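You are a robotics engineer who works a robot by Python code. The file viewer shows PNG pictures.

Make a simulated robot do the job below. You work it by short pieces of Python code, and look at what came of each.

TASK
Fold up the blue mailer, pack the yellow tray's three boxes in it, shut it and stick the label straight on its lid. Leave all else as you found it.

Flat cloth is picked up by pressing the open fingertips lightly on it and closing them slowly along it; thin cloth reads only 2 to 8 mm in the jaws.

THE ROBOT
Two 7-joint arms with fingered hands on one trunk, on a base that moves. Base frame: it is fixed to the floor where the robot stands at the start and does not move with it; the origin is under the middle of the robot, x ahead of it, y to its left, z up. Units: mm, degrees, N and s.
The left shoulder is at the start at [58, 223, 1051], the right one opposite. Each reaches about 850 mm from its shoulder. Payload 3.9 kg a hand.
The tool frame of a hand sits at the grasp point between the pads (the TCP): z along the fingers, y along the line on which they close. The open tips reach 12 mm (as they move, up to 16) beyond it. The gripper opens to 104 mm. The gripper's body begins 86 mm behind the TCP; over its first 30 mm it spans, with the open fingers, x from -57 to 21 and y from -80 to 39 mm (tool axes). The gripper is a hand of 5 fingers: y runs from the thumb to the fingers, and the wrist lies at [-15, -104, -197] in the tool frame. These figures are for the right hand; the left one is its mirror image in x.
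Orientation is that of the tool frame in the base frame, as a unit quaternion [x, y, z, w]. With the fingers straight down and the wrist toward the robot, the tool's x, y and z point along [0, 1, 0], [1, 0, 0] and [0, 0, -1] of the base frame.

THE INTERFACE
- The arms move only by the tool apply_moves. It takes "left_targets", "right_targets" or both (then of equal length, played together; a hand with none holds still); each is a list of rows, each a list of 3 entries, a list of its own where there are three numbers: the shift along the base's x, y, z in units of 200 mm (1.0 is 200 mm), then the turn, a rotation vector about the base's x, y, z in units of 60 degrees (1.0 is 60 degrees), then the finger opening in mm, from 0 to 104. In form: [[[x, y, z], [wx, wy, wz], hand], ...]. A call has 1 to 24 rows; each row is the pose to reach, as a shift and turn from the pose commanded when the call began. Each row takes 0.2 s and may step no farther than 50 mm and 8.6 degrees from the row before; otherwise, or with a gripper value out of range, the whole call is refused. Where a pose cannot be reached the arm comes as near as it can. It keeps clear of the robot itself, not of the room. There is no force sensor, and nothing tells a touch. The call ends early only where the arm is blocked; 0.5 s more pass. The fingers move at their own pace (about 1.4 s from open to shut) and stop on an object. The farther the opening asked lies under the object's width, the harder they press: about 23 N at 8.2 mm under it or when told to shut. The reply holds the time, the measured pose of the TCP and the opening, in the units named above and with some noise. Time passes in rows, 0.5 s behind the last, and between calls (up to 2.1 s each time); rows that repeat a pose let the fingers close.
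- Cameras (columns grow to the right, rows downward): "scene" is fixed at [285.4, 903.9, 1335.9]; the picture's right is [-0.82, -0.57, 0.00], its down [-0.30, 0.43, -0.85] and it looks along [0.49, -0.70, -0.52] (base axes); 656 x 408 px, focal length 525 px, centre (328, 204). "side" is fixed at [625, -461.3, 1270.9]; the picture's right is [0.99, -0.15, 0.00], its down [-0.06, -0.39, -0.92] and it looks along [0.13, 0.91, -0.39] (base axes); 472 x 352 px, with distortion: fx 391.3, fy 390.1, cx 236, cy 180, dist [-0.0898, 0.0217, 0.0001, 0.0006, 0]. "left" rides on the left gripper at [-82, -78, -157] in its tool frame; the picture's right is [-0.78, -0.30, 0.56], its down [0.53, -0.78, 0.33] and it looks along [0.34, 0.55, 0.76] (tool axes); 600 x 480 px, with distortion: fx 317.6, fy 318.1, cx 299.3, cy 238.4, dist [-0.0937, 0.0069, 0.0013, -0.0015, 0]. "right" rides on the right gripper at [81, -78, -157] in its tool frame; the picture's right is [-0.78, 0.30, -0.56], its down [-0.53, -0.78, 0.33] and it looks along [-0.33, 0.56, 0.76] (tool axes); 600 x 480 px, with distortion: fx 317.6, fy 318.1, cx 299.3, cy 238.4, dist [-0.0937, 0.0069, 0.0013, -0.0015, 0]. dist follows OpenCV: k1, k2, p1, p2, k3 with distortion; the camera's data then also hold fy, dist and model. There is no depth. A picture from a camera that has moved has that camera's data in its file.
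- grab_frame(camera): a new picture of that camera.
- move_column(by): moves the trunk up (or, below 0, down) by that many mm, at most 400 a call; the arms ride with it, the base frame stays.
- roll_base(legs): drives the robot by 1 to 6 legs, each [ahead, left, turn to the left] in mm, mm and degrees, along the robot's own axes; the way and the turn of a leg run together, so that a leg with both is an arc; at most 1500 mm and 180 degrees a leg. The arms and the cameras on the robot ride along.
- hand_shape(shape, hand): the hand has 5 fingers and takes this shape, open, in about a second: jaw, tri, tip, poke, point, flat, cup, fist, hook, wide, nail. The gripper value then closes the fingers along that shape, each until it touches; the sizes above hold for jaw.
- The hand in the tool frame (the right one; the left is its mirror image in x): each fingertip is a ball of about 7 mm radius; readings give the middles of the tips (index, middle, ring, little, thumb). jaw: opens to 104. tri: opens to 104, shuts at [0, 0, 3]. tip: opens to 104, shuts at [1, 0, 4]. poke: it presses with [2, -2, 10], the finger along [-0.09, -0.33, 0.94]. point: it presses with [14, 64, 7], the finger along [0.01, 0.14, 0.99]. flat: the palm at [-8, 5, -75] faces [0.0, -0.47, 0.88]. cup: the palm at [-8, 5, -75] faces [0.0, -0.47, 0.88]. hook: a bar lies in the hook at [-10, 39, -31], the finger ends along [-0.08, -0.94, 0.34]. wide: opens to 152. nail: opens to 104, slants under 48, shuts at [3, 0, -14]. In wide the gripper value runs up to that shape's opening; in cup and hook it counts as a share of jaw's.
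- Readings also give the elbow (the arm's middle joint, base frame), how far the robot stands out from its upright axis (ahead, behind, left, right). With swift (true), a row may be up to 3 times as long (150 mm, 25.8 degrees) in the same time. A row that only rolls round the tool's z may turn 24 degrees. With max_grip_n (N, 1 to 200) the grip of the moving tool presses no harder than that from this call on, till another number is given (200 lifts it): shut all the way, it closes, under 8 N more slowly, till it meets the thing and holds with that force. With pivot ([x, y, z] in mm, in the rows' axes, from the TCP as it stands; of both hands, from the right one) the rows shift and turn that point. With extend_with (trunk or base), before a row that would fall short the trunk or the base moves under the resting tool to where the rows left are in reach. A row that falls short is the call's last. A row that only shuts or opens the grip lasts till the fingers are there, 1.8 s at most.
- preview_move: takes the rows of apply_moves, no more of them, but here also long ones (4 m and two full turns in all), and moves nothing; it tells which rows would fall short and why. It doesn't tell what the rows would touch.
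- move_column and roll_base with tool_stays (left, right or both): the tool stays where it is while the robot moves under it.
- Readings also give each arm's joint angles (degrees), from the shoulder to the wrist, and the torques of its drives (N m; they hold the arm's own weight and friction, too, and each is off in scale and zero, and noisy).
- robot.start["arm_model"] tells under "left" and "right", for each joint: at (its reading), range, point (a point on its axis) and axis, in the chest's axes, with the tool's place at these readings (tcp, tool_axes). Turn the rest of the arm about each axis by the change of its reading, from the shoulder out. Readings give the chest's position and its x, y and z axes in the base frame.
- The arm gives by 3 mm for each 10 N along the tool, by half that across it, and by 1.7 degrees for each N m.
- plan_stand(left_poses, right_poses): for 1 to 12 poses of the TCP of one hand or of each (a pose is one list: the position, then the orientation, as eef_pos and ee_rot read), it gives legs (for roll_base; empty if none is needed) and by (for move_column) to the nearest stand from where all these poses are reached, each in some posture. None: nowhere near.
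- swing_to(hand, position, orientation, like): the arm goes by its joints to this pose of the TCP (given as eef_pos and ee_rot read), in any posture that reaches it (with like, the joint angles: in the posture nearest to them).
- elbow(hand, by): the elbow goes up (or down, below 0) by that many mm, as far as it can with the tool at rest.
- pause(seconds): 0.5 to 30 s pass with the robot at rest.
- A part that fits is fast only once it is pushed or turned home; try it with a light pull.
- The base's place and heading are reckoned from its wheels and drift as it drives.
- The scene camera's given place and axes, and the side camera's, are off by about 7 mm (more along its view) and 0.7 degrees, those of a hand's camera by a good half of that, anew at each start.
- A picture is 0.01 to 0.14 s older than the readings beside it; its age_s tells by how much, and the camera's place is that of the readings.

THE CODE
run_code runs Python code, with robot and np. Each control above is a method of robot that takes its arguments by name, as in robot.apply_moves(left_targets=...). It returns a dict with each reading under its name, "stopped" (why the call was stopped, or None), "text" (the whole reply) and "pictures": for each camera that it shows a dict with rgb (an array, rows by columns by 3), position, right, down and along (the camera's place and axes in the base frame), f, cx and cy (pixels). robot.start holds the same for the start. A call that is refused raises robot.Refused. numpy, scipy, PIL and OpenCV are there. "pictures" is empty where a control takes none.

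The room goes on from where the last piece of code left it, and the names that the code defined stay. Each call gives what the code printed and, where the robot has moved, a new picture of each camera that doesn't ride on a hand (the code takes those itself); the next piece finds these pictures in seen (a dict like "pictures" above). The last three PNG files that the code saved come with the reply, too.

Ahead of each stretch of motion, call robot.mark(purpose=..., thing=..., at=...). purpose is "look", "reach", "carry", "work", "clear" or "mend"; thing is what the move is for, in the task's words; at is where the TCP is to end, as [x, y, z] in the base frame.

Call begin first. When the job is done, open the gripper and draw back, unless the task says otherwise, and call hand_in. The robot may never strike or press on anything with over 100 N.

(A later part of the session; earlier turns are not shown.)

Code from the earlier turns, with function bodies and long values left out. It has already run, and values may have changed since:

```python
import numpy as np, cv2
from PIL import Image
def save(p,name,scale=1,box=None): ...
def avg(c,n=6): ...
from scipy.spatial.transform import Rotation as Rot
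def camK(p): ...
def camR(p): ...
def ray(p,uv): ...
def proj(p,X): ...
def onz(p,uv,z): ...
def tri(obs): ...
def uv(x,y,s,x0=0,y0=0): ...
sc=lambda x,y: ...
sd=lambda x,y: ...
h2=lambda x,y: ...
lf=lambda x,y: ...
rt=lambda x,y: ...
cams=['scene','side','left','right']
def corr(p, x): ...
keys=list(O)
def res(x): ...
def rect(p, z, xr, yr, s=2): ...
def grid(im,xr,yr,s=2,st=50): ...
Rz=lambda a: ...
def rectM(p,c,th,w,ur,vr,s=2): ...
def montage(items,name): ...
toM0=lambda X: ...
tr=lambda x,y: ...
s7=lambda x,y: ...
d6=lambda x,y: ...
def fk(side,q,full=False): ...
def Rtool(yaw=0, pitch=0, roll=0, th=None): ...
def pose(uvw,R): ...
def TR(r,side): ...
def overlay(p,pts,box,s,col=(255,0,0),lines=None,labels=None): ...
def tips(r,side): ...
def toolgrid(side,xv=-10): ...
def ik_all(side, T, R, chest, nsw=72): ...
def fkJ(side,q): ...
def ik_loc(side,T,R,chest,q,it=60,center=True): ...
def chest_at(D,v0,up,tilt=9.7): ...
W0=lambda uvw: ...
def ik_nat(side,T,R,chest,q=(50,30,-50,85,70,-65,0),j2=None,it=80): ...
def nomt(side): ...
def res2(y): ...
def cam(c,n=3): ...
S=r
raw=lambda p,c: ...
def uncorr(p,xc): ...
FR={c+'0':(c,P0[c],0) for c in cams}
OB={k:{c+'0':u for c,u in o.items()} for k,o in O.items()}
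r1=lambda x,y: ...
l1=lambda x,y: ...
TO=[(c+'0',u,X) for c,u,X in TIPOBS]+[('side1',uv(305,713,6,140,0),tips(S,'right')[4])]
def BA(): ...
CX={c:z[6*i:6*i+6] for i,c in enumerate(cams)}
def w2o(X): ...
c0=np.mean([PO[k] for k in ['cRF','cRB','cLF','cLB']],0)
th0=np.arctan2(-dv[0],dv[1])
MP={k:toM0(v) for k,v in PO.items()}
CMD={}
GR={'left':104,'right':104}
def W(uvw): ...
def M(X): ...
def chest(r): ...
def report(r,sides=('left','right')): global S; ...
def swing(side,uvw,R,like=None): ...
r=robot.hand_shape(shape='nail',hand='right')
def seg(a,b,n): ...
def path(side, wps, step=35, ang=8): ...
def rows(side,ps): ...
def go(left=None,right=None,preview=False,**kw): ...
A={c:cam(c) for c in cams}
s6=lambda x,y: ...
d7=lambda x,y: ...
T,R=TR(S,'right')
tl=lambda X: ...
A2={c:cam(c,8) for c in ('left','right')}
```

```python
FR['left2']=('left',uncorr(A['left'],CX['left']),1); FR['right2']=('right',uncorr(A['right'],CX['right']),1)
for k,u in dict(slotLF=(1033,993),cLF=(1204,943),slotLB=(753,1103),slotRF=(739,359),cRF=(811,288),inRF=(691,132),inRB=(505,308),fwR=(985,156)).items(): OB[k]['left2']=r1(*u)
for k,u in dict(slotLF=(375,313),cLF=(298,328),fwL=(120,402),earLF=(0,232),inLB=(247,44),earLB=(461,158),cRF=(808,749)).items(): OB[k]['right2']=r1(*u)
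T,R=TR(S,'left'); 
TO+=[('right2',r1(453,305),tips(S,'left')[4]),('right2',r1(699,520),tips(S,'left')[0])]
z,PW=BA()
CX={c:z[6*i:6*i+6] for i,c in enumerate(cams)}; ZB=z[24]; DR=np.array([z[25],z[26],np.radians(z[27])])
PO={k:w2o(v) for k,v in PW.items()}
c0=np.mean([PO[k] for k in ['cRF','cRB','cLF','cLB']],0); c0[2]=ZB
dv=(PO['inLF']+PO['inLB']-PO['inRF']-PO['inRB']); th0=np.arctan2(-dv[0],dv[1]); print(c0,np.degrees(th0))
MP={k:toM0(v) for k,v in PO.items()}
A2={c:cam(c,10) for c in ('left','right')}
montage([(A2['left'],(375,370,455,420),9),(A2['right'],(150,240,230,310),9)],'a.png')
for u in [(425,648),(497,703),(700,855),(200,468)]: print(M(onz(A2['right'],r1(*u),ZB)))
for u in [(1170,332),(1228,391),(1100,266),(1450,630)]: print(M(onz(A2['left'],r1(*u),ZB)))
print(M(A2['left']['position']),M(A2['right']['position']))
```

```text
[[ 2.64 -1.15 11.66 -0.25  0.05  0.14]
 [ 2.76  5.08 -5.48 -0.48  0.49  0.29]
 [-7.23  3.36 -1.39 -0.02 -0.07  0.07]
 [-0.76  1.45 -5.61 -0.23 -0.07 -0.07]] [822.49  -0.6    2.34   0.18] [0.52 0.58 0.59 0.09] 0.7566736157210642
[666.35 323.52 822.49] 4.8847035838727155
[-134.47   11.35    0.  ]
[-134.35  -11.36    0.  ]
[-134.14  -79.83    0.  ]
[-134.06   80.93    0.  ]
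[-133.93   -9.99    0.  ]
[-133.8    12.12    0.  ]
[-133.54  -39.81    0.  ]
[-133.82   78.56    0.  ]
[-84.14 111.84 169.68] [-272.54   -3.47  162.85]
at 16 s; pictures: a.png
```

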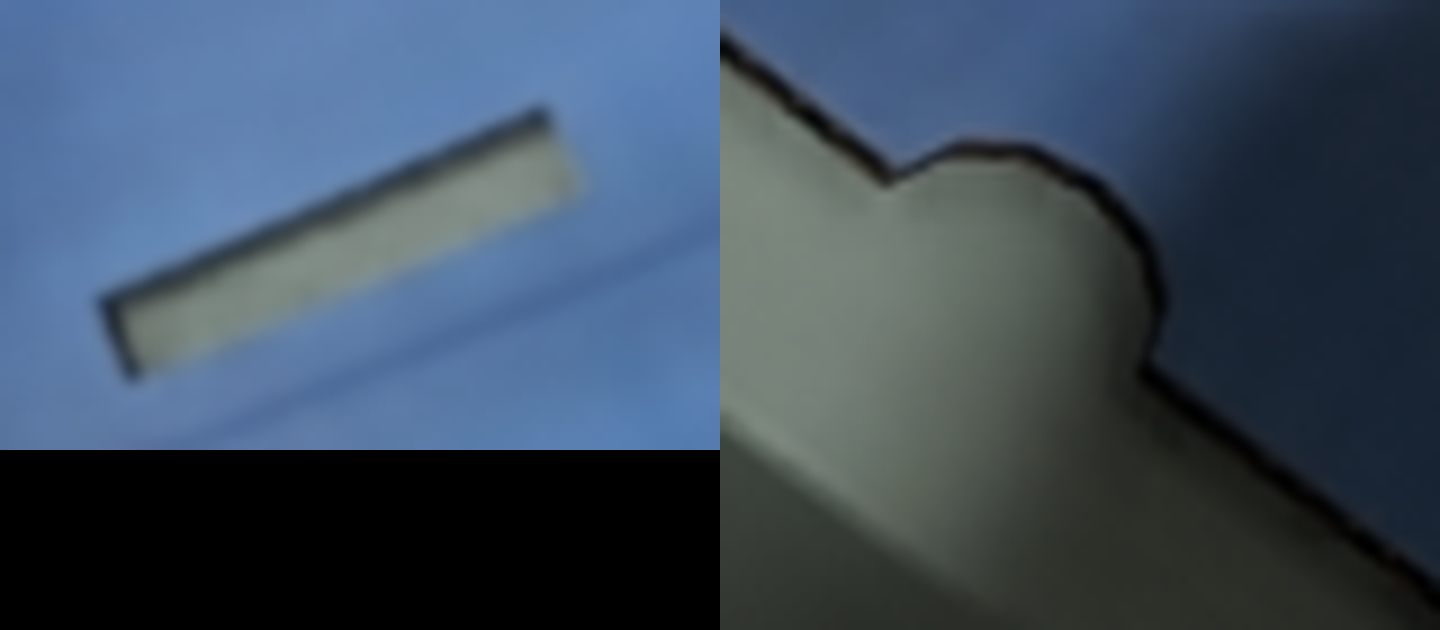

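```python
def at(p,R,pt):  # TCP (mailer frame) that puts tool point pt at p
    return np.array(p,float)-Rz(th0).T@R@np.array(pt,float)
PTH=np.array([1,-27.5,-15.5])
R6=Rtool(0,6)
robot.mark(purpose='reach',thing='blue mailer, front wall',at=W(at([-146,-72,7],R6,PTH)).tolist())
go(right=[(at([-148,-72,18],R6,PTH),R6,None,3),(at([-146,-72,7],R6,PTH),R6,None,3)])
A={c:cam(c) for c in ('left','right','side')}
montage([(A['left'],(290,0,450,130),5),(A['right'],(230,240,390,400),4)],'a.png')
```

```text
left tcp [-9.09 28.16 11.01] err [ 0.12 -1.68  2.56] 0.9deg g 103.4 q [ 52.  22. -52.  84.  77. -75. -46.] tq [15.16, -0.06, 4.03, 2.49, 0.12, 0.24, -0.16]
   tips [[-15.3, -29.6, 8.6], [1.6, -32.5, 9.6], [18.9, -32.2, 12.1], [34.0, -28.4, 31.1], [-9.3, 87.0, 7.7]]
right tcp [-117.74  -73.56   -6.99] err [-0.71 -0.56 -1.45] 0.2deg g 40.6 q [ 30.  30. -64. 129.  -1. -96.  67.] tq [8.78, 2.78, 3.53, 5.79, -0.7, 0.54, 0.13]
   tips [[-92.5, -72.5, 9.7], [-125.6, -81.7, 39.5], [-130.1, -98.4, 47.2], [-132.5, -110.4, 53.8], [-146.9, -72.5, 5.9]]
  >> right joints allow a turn about the tool's z of: [50.0, -270.0]
at 18 s; pictures: scene, side, a.png
```

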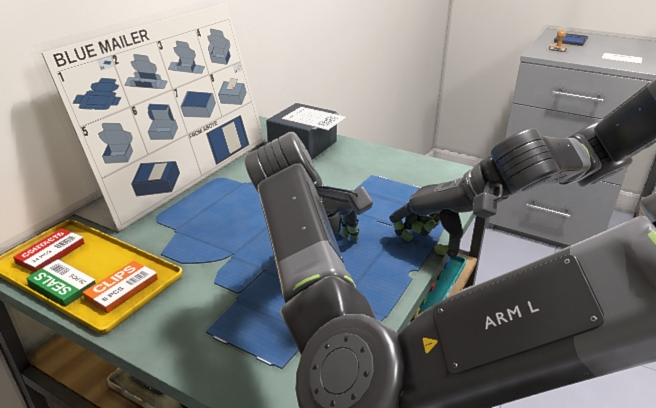

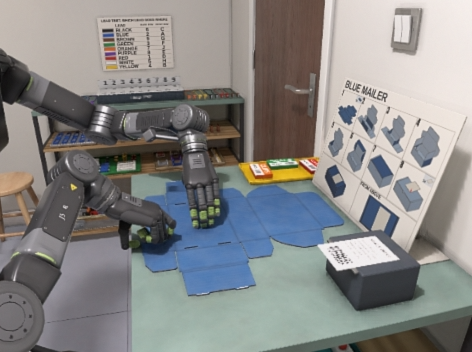

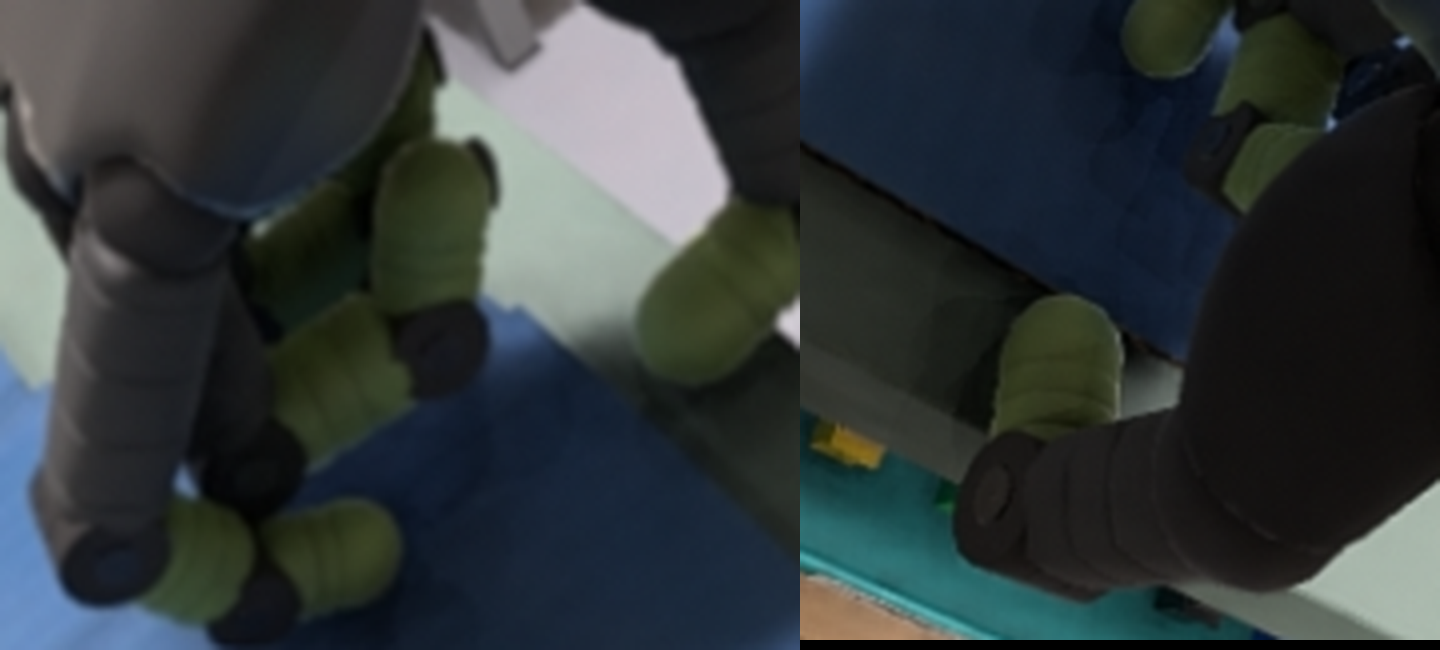

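```python
r=robot.grab_frame(camera='left'); print(r.keys()); print(r['text'][:600])
ps=np.array([robot.grab_frame(camera='right')['pictures']['right']['position'] for _ in range(6)]); print(ps)
```

```text
dict_keys(['stopped', 'text', 'taken', 'pictures'])
taken
[[455.4 313.7 965.3]
 [455.4 313.7 965.3]
 [455.4 313.7 965.3]
 [455.4 313.7 965.3]
 [455.4 313.7 965.3]
 [455.4 313.7 965.3]]
at 18 s; pictures: none, as the robot has not moved
```

```python
R8=Rtool(0,8.5)
robot.mark(purpose='work',thing='blue mailer, front wall',at=W(at([-137.5,-72,5],R8,PTH)).tolist())
go(right=[(at([-145,-72,5],R8,PTH),R8,None,2),(at([-137.5,-72,5],R8,PTH),R8,None,3)])
A={c:cam(c) for c in ('left','right','side')}
montage([(A['left'],(290,0,450,130),5),(A['right'],(230,240,390,400),4)],'a.png')
Image.fromarray(overlay(A['left'],[W(MP[k]) for k in keys],(190,0,600,480),2.5)).save('b.png')
```

```text
left tcp [-9.6  28.   11.41] err [-0.39 -1.84  2.96] 0.9deg g 103.9 q [ 52.  22. -52.  84.  77. -75. -46.] tq [14.37, 0.61, 4.24, 3.33, 0.35, 0.06, -0.18]
   tips [[-15.7, -29.7, 9.0], [2.3, -30.9, 8.5], [18.5, -32.3, 12.6], [33.6, -28.5, 31.6], [-9.9, 86.9, 8.1]]
right tcp [-108.25  -74.07   -4.69] err [-0.24 -1.07  1.57] 0.3deg g 40.9 q [ 30.  30. -64. 128.  -4. -94.  67.] tq [9.85, 2.13, 4.66, 5.09, -0.95, 0.67, 0.16]
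   tips [[-83.8, -73.0, 13.1], [-118.3, -82.0, 41.5], [-123.1, -98.6, 49.0], [-125.7, -110.6, 55.6], [-139.2, -72.0, 5.8]]
  >> right joints allow a turn about the tool's z of: [50.0, -280.0]
at 19 s; pictures: scene, side, a.png, b.png
```

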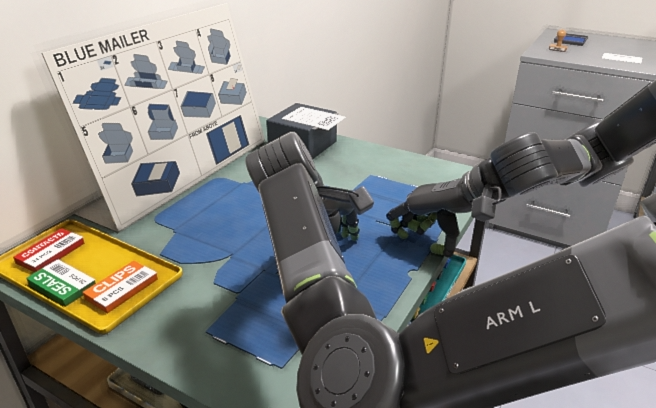

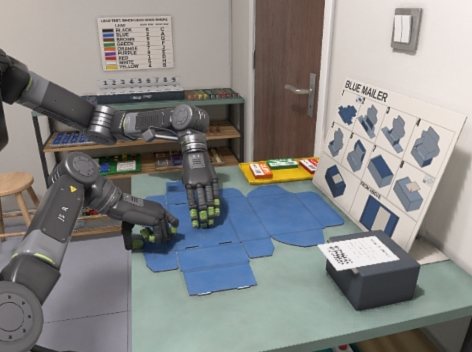

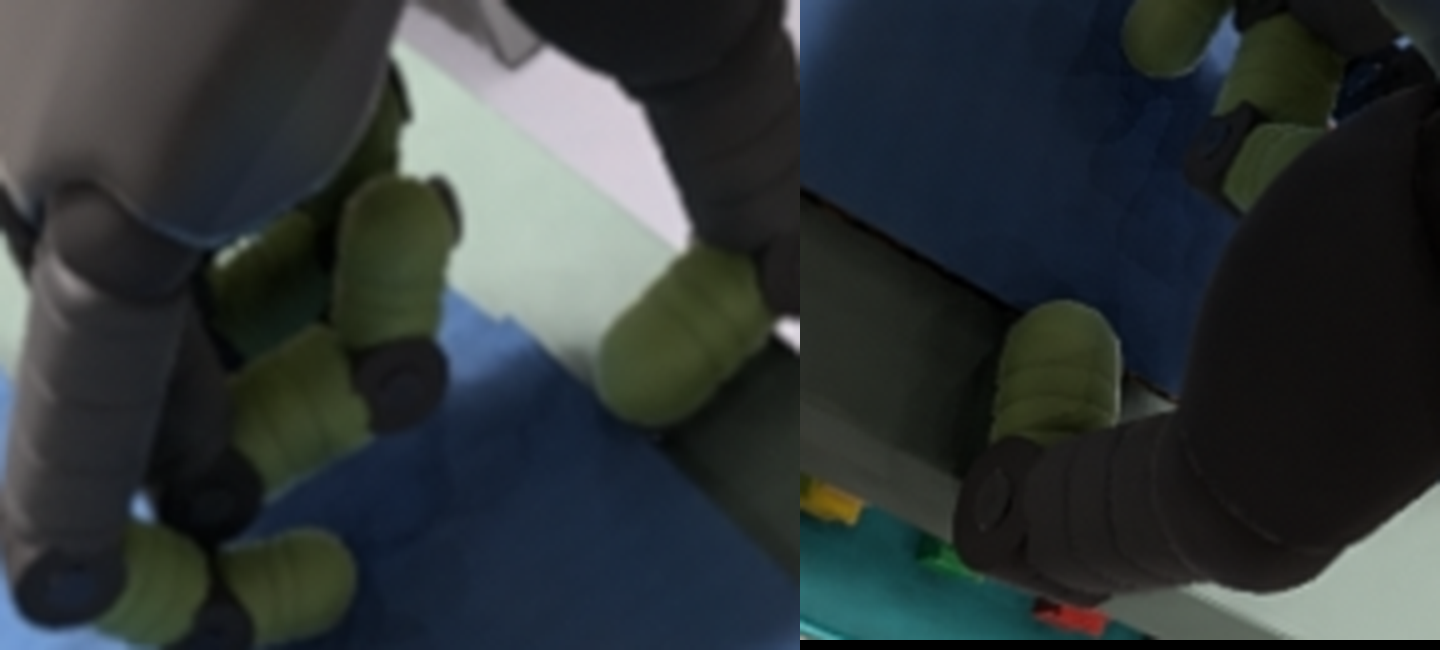

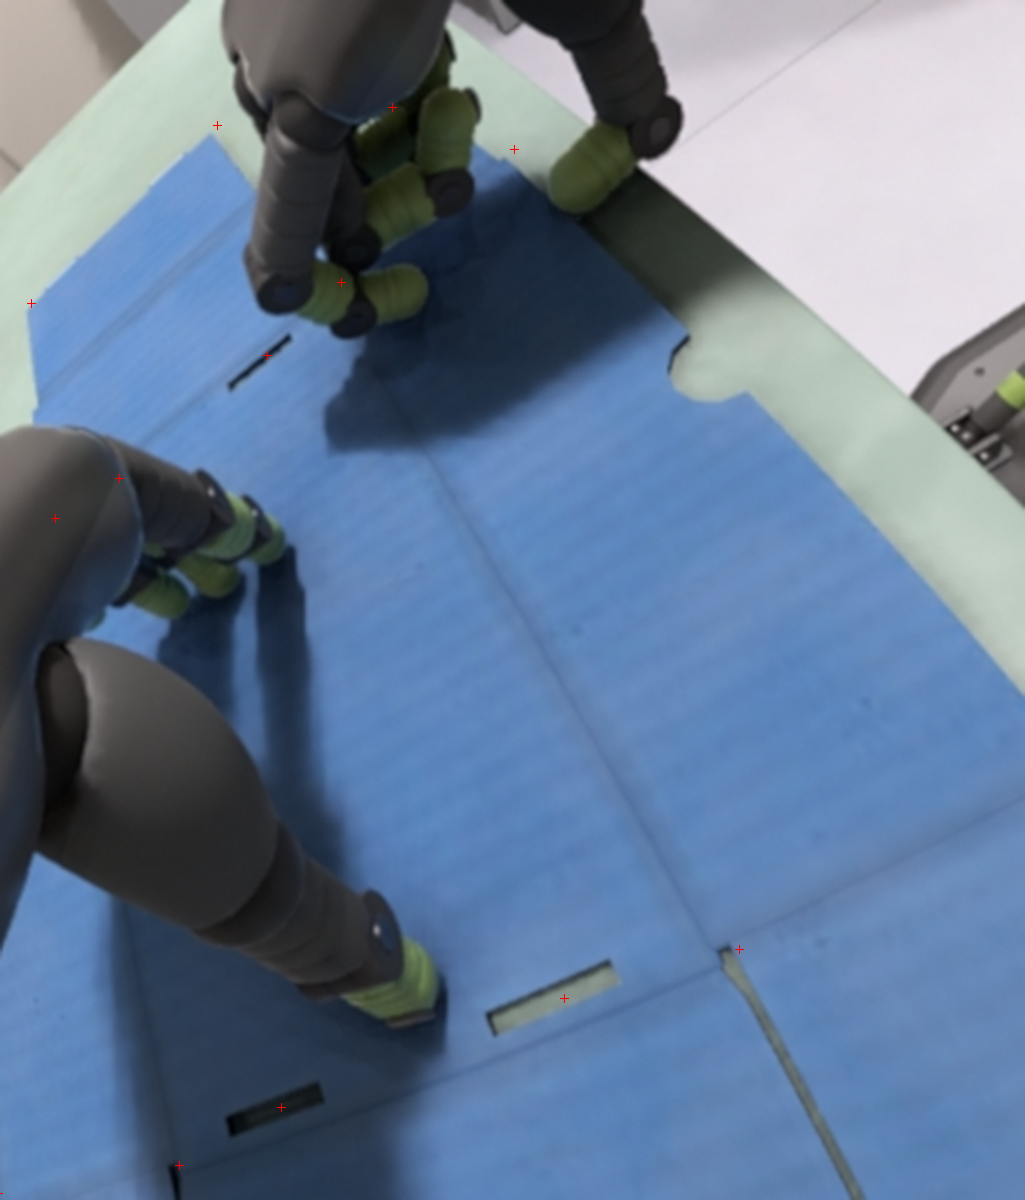

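```python
def rotM(axis,deg): return Rot.from_rotvec(np.array(axis,float)/np.linalg.norm(axis)*np.radians(deg)).as_matrix()
def about(side,hinge,axis,degs,frac=1,extra=None):
    T,R=CMD[side]; p=M(T); out=[]
    for d in degs:
        Q=rotM(axis,d); Qw=Rz(th0)@rotM(axis,d*frac)@Rz(th0).T
        out.append((np.array(hinge)+Q@(p-np.array(hinge)+(extra if extra is not None else 0)),Qw@R,None,1))
    return out
w=about('right',[-67,0,-1],[0,1,0],[3,7,12,18,24,30,36],extra=np.array([.5,0,.5]))
robot.mark(purpose='work',thing='blue mailer, front wall',at=W(w[-1][0]).tolist())
go(right=w)
A={c:cam(c) for c in ('left','right','side')}
save(A['left'],'a.png',2);save(A['right'],'b.png',2)
```

```text
left tcp [-8.27 28.29 10.11] err [ 0.94 -1.55  1.66] 1.0deg g 103.9 q [ 52.  22. -52.  84.  77. -75. -46.] tq [14.27, 0.87, 3.56, 2.82, 0.25, -0.2, -0.17]
   tips [[-14.3, -29.5, 7.8], [4.0, -30.9, 7.3], [20.0, -31.9, 11.3], [35.1, -28.1, 30.4], [-8.7, 87.1, 6.7]]
right tcp [-102.29  -73.57   19.81] err [ 0.29 -0.57  0.85] 0.1deg g 40.6 q [  46.   23.  -52.  110.   42. -110.   60.] tq [12.62, 1.12, 4.43, 5.47, -0.39, 0.28, 0.1]
   tips [[-72.0, -72.6, 19.9], [-83.3, -81.8, 63.0], [-82.8, -98.5, 71.9], [-81.2, -110.5, 78.7], [-120.3, -72.2, 46.5]]
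  >> right joints allow a turn about the tool's z of: [140.0, -200.0]
at 21 s; pictures: scene, side, a.png, b.png
```

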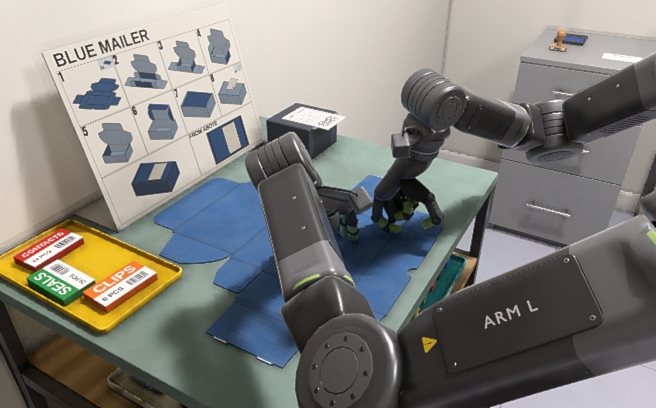

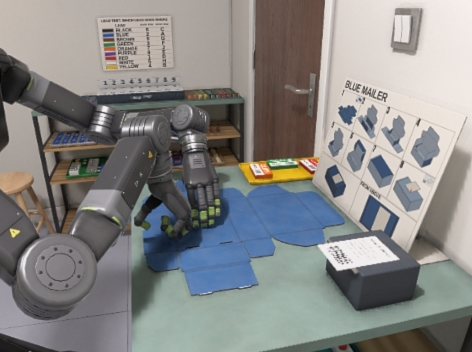

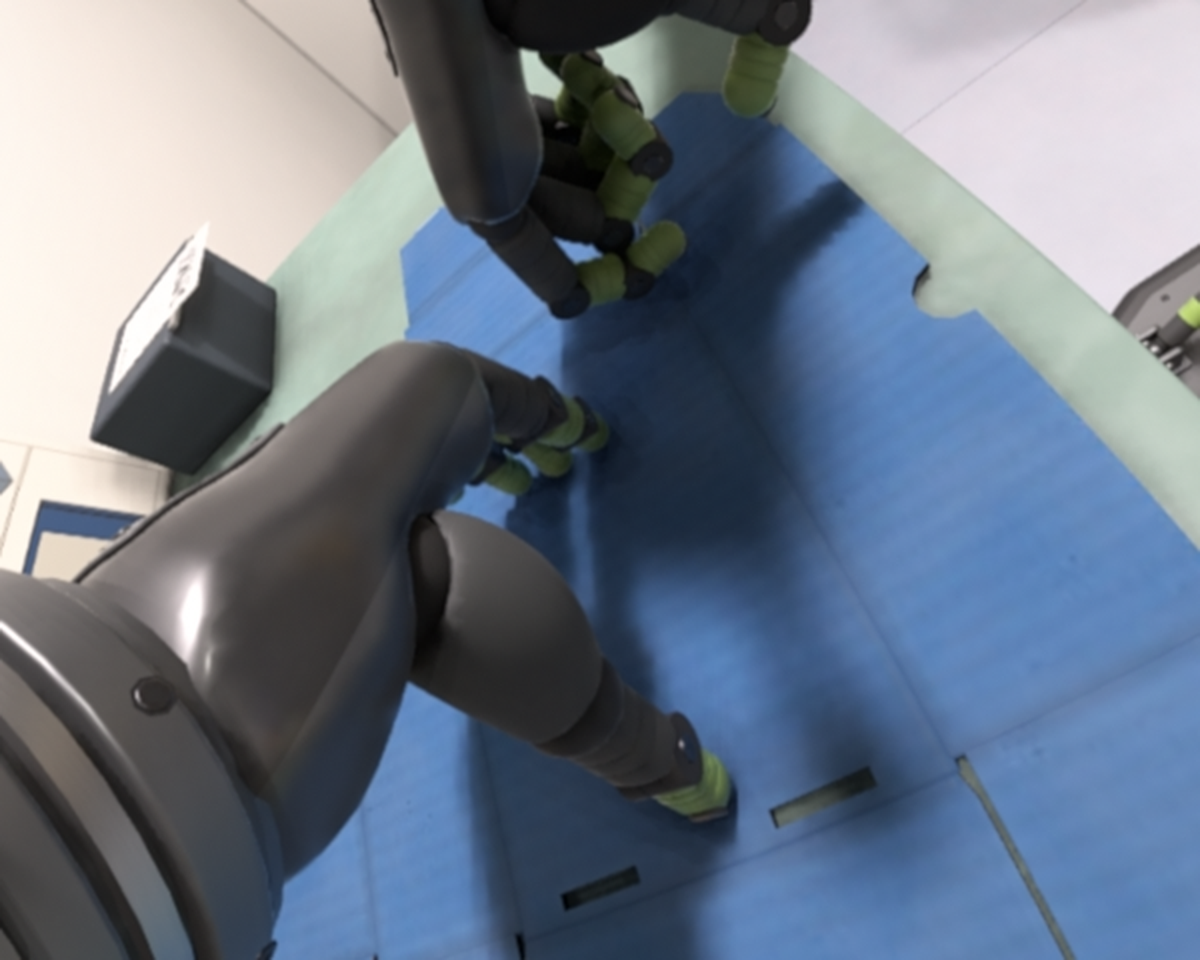

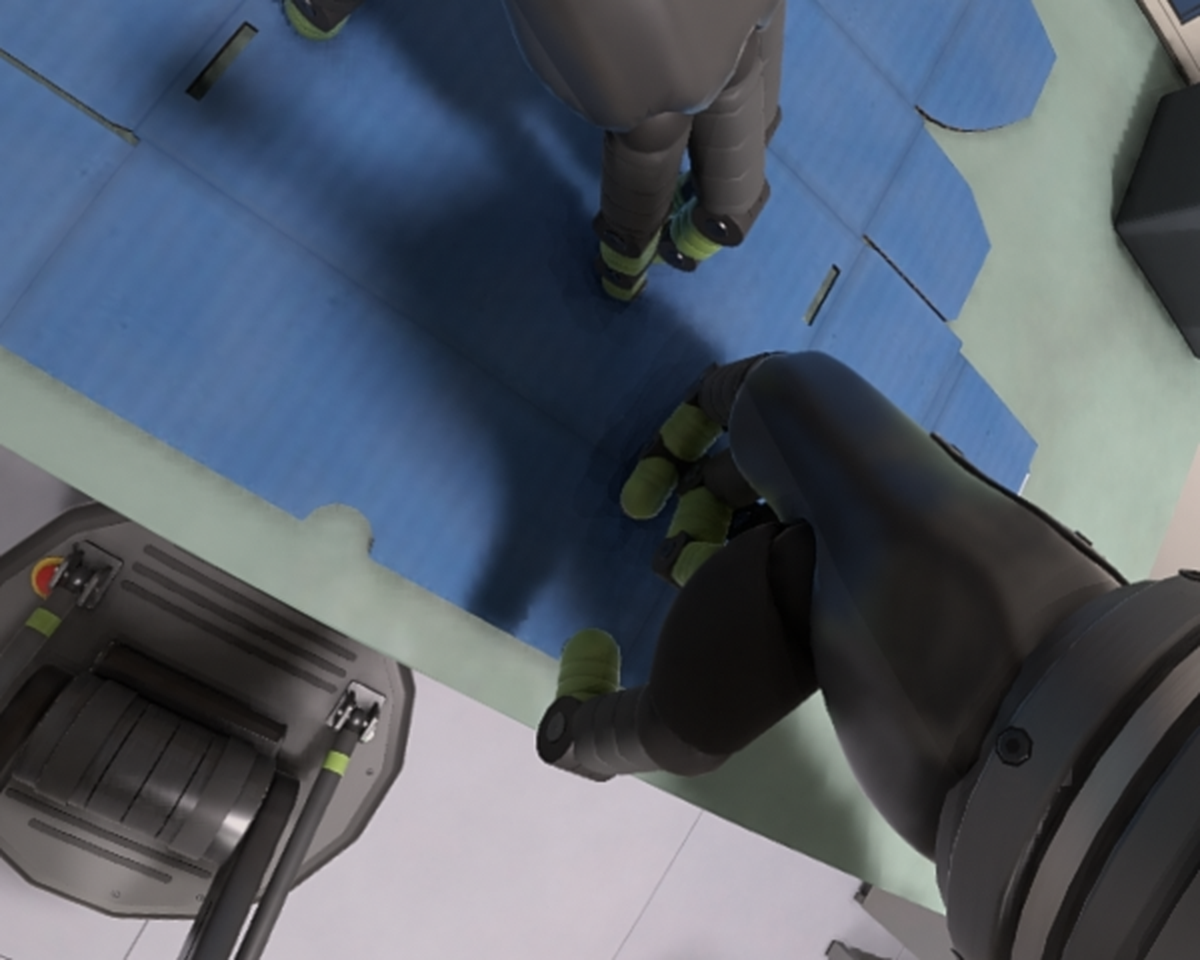

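```python
T,R=TR(S,'right'); tl=lambda X:R.T@(X-T)
for n,o in {'midDIP':[(A['left'],h2(652,159)),(A['right'],h2(668,555))],'idxDIP':[(A['left'],h2(637,283)),(A['right'],h2(655,452))]}.items():
    X,e=tri(o); print(n,tl(X),e)
for u in [(613,234),(652,159)]:
    o,v=ray(A['left'],h2(*u)); o=tl(o); v=R.T@v; print(o+v*(-2-o[0])/v[0])
# table edge
for u in [(1110,312),(850,95),(1195,395)]: print(M(onz(A['left'],h2(*u),ZB-1.7)))
for u in [(100,505),(410,668),(800,848)]: print(M(onz(A['right'],h2(*u),ZB-1.7)))
for yaw in (0,20,40):
    R35=Rtool(yaw,35)
    for p in ([-200,-72,-14],[-170,-72,-13],[-100,-72,55]):
        q,e,el=ik_nat('right',W(at(p,R35,PTH)),R35,chest(S)); print(yaw,p,q.round(),round(e,1),M(el).round())
R35=Rtool(20,35)
go(right=[(at([-165,-72,50],Rtool(10,5),PTH),Rtool(10,5),None),(at([-200,-72,15],R35,PTH),R35,None),(at([-200,-72,-14],R35,PTH),R35,None),(at([-170,-72,-13],R35,PTH),R35,None),(at([-100,-72,55],R35,PTH),R35,None)],preview=True)
```

```text
midDIP [ -1.16   4.1  -31.58] [1.5, 1.5]
idxDIP [  4.92  44.45 -17.18] [1.8, 1.8]
[ -2.    33.61 -32.37]
[ -2.     5.53 -32.08]
[-154.32   29.84   -1.7 ]
[-153.72  -98.     -1.7 ]
[-153.98   59.02   -1.7 ]
[-157.14   58.15   -1.7 ]
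[-156.47  -41.9    -1.7 ]
[-154.3 -229.3   -1.7]
0 [-200, -72, -14] [-16.  22. -50. 130. -62. -60.  65.] 0.0 [-546. -329.   49.]
0 [-170, -72, -13] [ -9.  22. -50. 128. -56. -62.  63.] 0.0 [-513. -329.   41.]
0 [-100, -72, 55] [  9.  21. -49. 130. -38. -73.  54.] 0.0 [-413. -325.   39.]
20 [-200, -72, -14] [-10.  36. -50. 133. -46. -46.  62.] 0.0 [-509. -402.   78.]
20 [-170, -72, -13] [ -4.  36. -50. 130. -40. -46.  60.] 0.0 [-481. -401.   73.]
20 [-100, -72, 55] [ 15.  36. -50. 132. -18. -56.  52.] 0.0 [-391. -402.   82.]
40 [-200, -72, -14] [ -3.  48. -50. 132. -26. -27.  53.] 0.0 [-471. -452.  114.]
40 [-170, -72, -13] [  3.  46. -50. 128. -18. -26.  49.] 0.0 [-449. -448.  110.]
40 [-100, -72, 55] [ 21.  47. -50. 129.   6. -34.  39.] 0.0 [-376. -448.  126.]
14 rows: every row is in reach
right fingertips at the last pose, as now bent (base frame): [[614.0, 262.0, 907.0], [579.0, 236.0, 917.0], [579.0, 217.0, 922.0], [578.0, 204.0, 926.0], [573.0, 243.0, 877.0]]
at 21 s; pictures: scene, side
```

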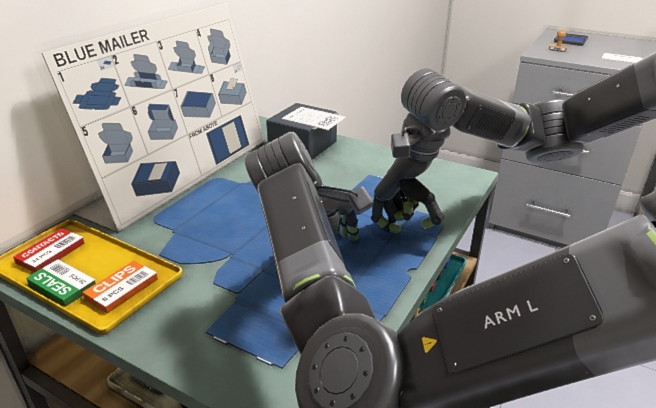

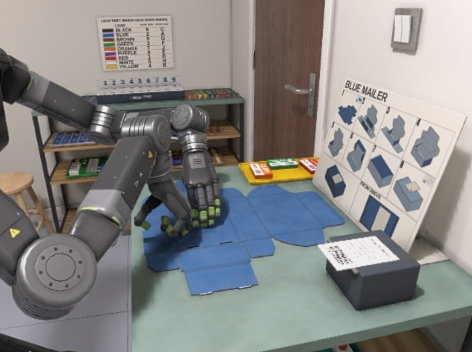

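```python
R30=Rtool(15,30)
robot.mark(purpose='mend',thing='blue mailer, front wall over the table edge',at=W(at([-205,-72,12],R30,PTH)).tolist())
pL=M(CMD['left'][0])
go(left=[(pL+[-4,0,0],None,None,1),(pL+[-41,0,0],None,None,5),(pL+[-45,0,0],None,None,1)],right=[(at([-175,-72,42],Rtool(8,5),PTH),Rtool(8,5),None,4),(at([-207,-72,14],R30,PTH),R30,None,4)])
A={c:cam(c) for c in cams}
save(A['left'],'a.png',2);save(A['right'],'b.png',2)
```

```text
left tcp [-52.79  28.88   9.31] err [ 1.43 -0.96  0.86] 0.9deg g 103.6 q [ 48.  26. -53.  95.  75. -74. -40.] tq [13.02, 0.93, 3.32, 2.92, 0.3, -0.43, -0.22]
   tips [[-58.8, -28.9, 6.9], [-43.2, -30.7, 7.5], [-24.5, -31.3, 10.5], [-9.5, -27.5, 29.5], [-53.2, 87.7, 6.0]]
right tcp [-176.64  -66.32   14.81] err [-0.39 -1.52  0.48] 0.2deg g 40.6 q [ 26.  43. -86. 140. -39. -79.  78.] tq [5.88, 4.46, 2.58, 6.67, -1.01, 0.42, 0.12]
   tips [[-161.3, -61.2, 40.4], [-199.9, -81.1, 54.0], [-202.5, -99.1, 59.2], [-204.0, -112.0, 64.2], [-208.1, -73.4, 14.0]]
  >> left joints allow a turn about the tool's z of: [150.0, -120.0]
  >> right joints allow a turn about the tool's z of: [80.0, -120.0]
at 23 s; pictures: scene, side, a.png, b.png
```

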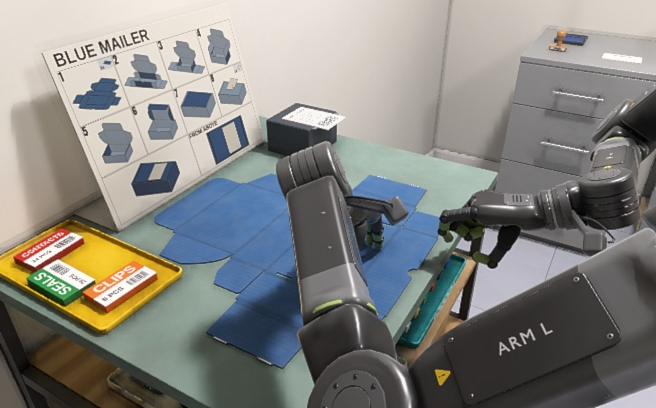

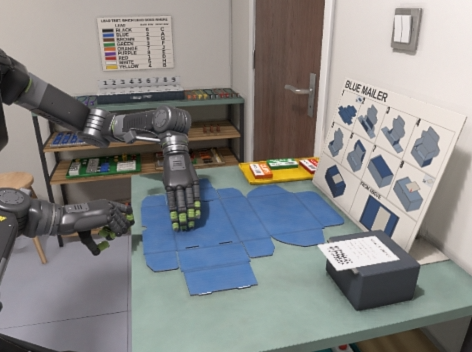

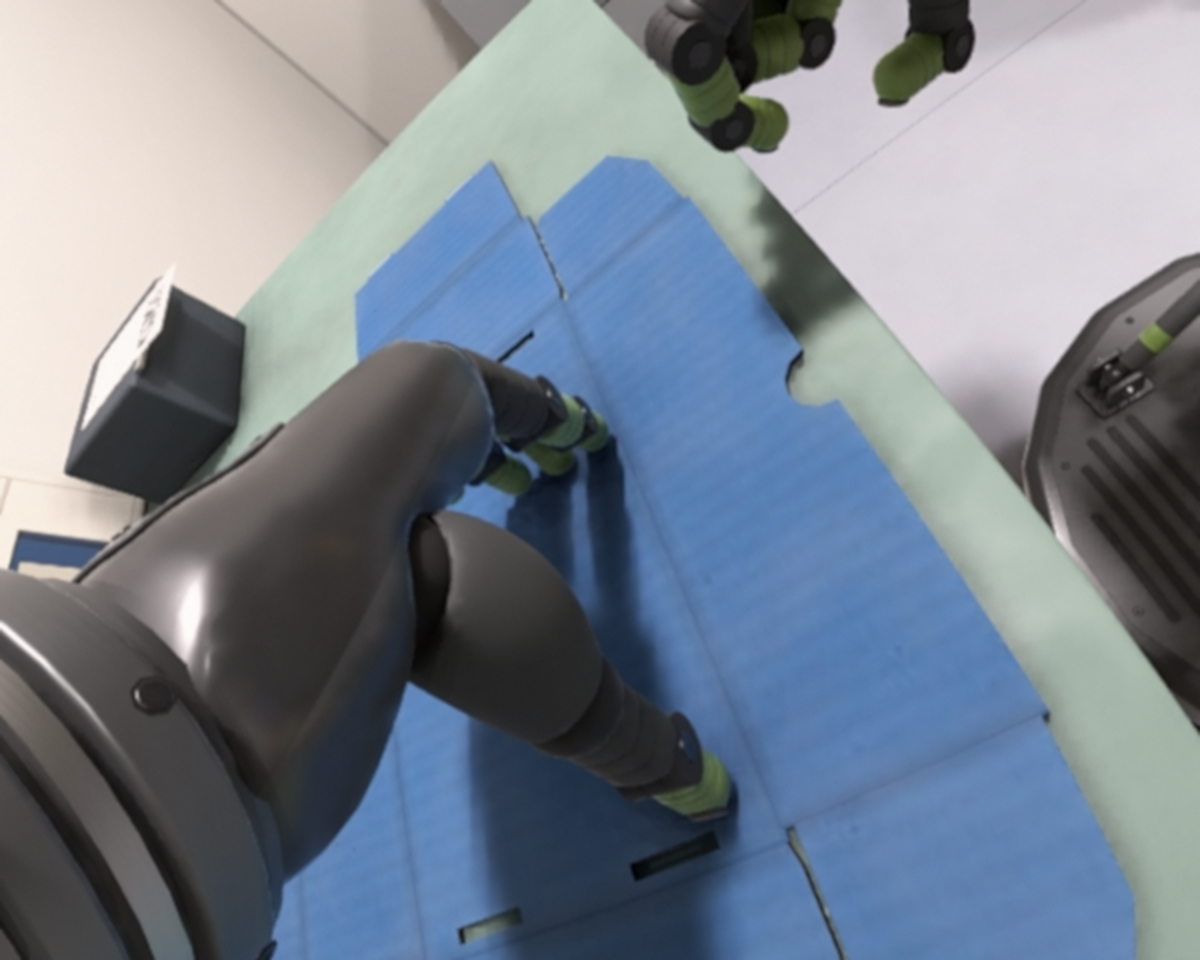

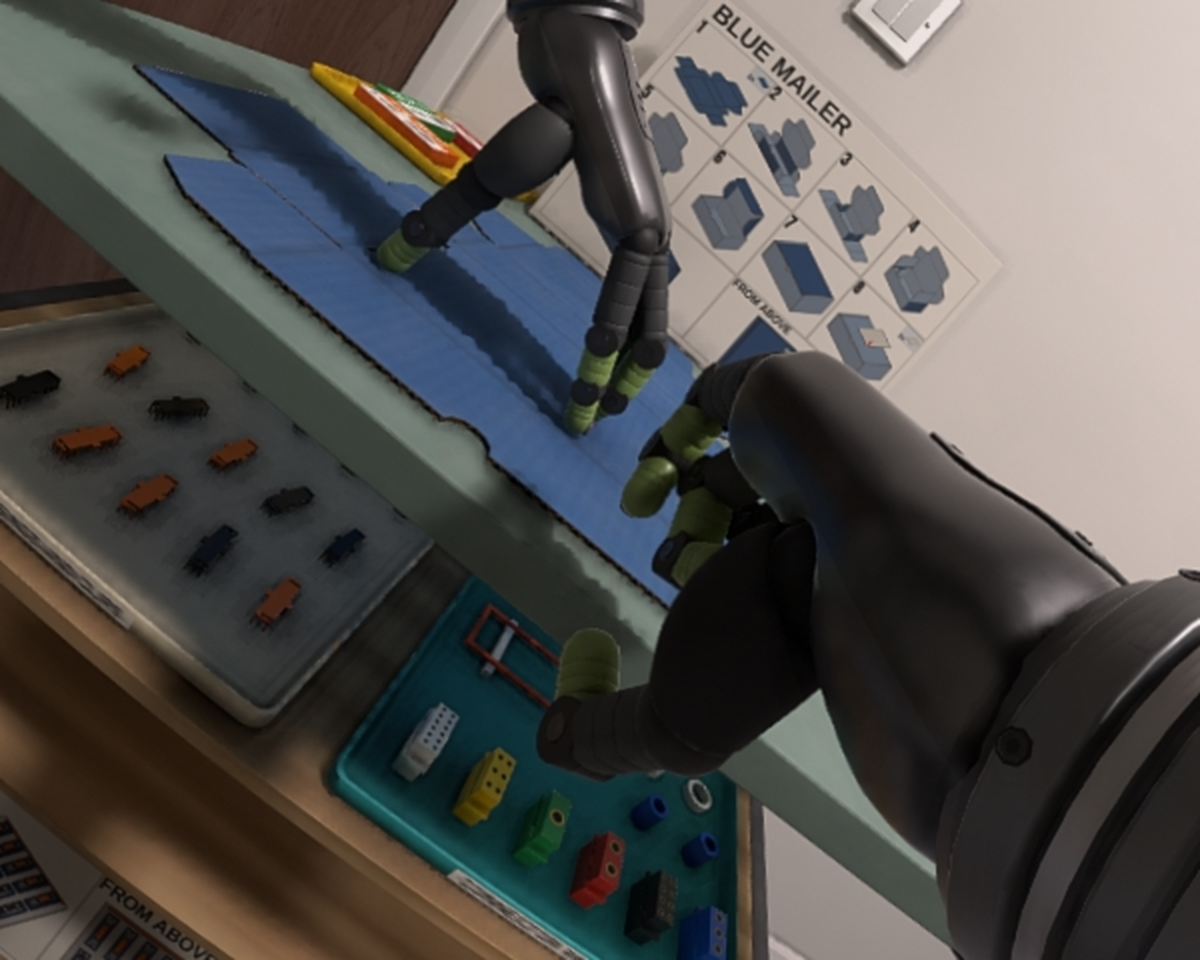

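```python
PIN=np.array([1,27,-14.3]); PIL=np.array([-6.2,58,3.2])
RL=Rtool(-90,-4); RR=Rtool(25,-8)
L=[(at([-45,10,40],Rtool(-90,0),PIL),Rtool(-90,0),None,2),(at([70,190,32],RL,PIL),RL,None,6),(at([77,205,14],RL,PIL),RL,None,2),(at([77,205,4.3],RL,PIL),RL,None,2),(at([68,205,4.3],RL,PIL),RL,None,2),(at([24,205,4.3],RL,PIL),RL,None,5)]
Rr=[(at([-110,-90,60],Rtool(17,20),PIN),Rtool(17,20),None,2),(at([68,-195,34],RR,PIN),RR,None,6),(at([79,-205,16],RR,PIN),RR,None,2),(at([79,-205,6.5],RR,PIN),RR,None,2),(at([70,-205,6.5],RR,PIN),RR,None,2),(at([26,-205,6.5],RR,PIN),RR,None,5)]
print(len(path('left',L)),len(path('right',Rr)))
go(left=L,right=Rr,preview=True)
```

```text
19 19
19 rows: every row is in reach
left fingertips at the last pose, as now bent (base frame): [[673.0, 530.0, 827.0], [689.0, 530.0, 827.0], [707.0, 531.0, 830.0], [722.0, 533.0, 849.0], [669.0, 647.0, 836.0]]
right fingertips at the last pose, as now bent (base frame): [[710.0, 121.0, 829.0], [692.0, 101.0, 866.0], [698.0, 85.0, 874.0], [704.0, 74.0, 881.0], [663.0, 94.0, 837.0]]
at 23 s; pictures: scene, side
```

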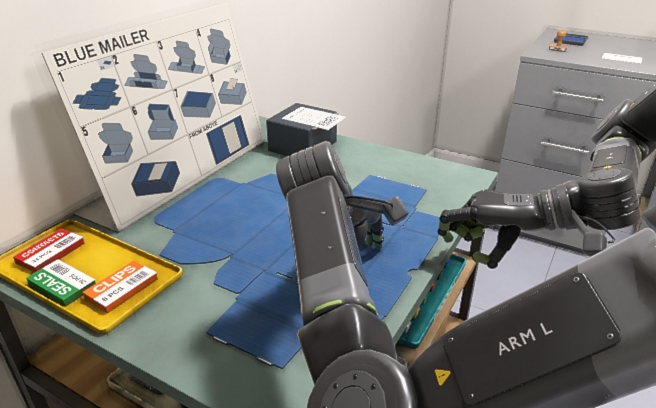

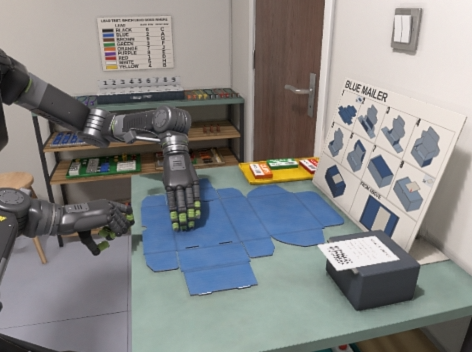

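```python
robot.mark(purpose='work',thing='blue mailer, slide it to the table edge',at=W(Rr[-1][0]).tolist())
go(left=L,right=Rr)
A={c:cam(c) for c in cams}
save(A['left'],'a.png',2);save(A['right'],'b.png',2)
```

```text
left tcp [ 32.8  262.34  13.01] err [ 2.6  -0.29  1.47] 0.5deg g 103.9 q [ 55.  40. -45.  70.  89. -85. -73.] tq [15.52, 4.09, 4.15, 2.17, 0.43, -0.18, -0.23]
   tips [[27.1, 204.3, 6.2], [44.2, 202.6, 4.9], [61.1, 202.2, 9.4], [76.2, 204.6, 28.7], [32.3, 321.3, 14.3]]
right tcp [   2.14 -217.39   -3.49] err [1.76 0.66 0.41] 0.4deg g 41.1 q [ 62.  54. -75. 103.  57. -57.  27.] tq [11.88, 4.63, 5.76, 3.14, -0.02, 0.25, 0.02]
   tips [[27.5, -204.5, 6.9], [8.3, -223.4, 43.6], [13.0, -239.6, 52.2], [17.3, -250.8, 59.1], [-22.1, -227.0, 15.4]]
  >> left joints allow a turn about the tool's z of: [100.0, -150.0]
  >> right joints allow a turn about the tool's z of: [160.0, -170.0]
at 27 s; pictures: scene, side, a.png, b.png
```

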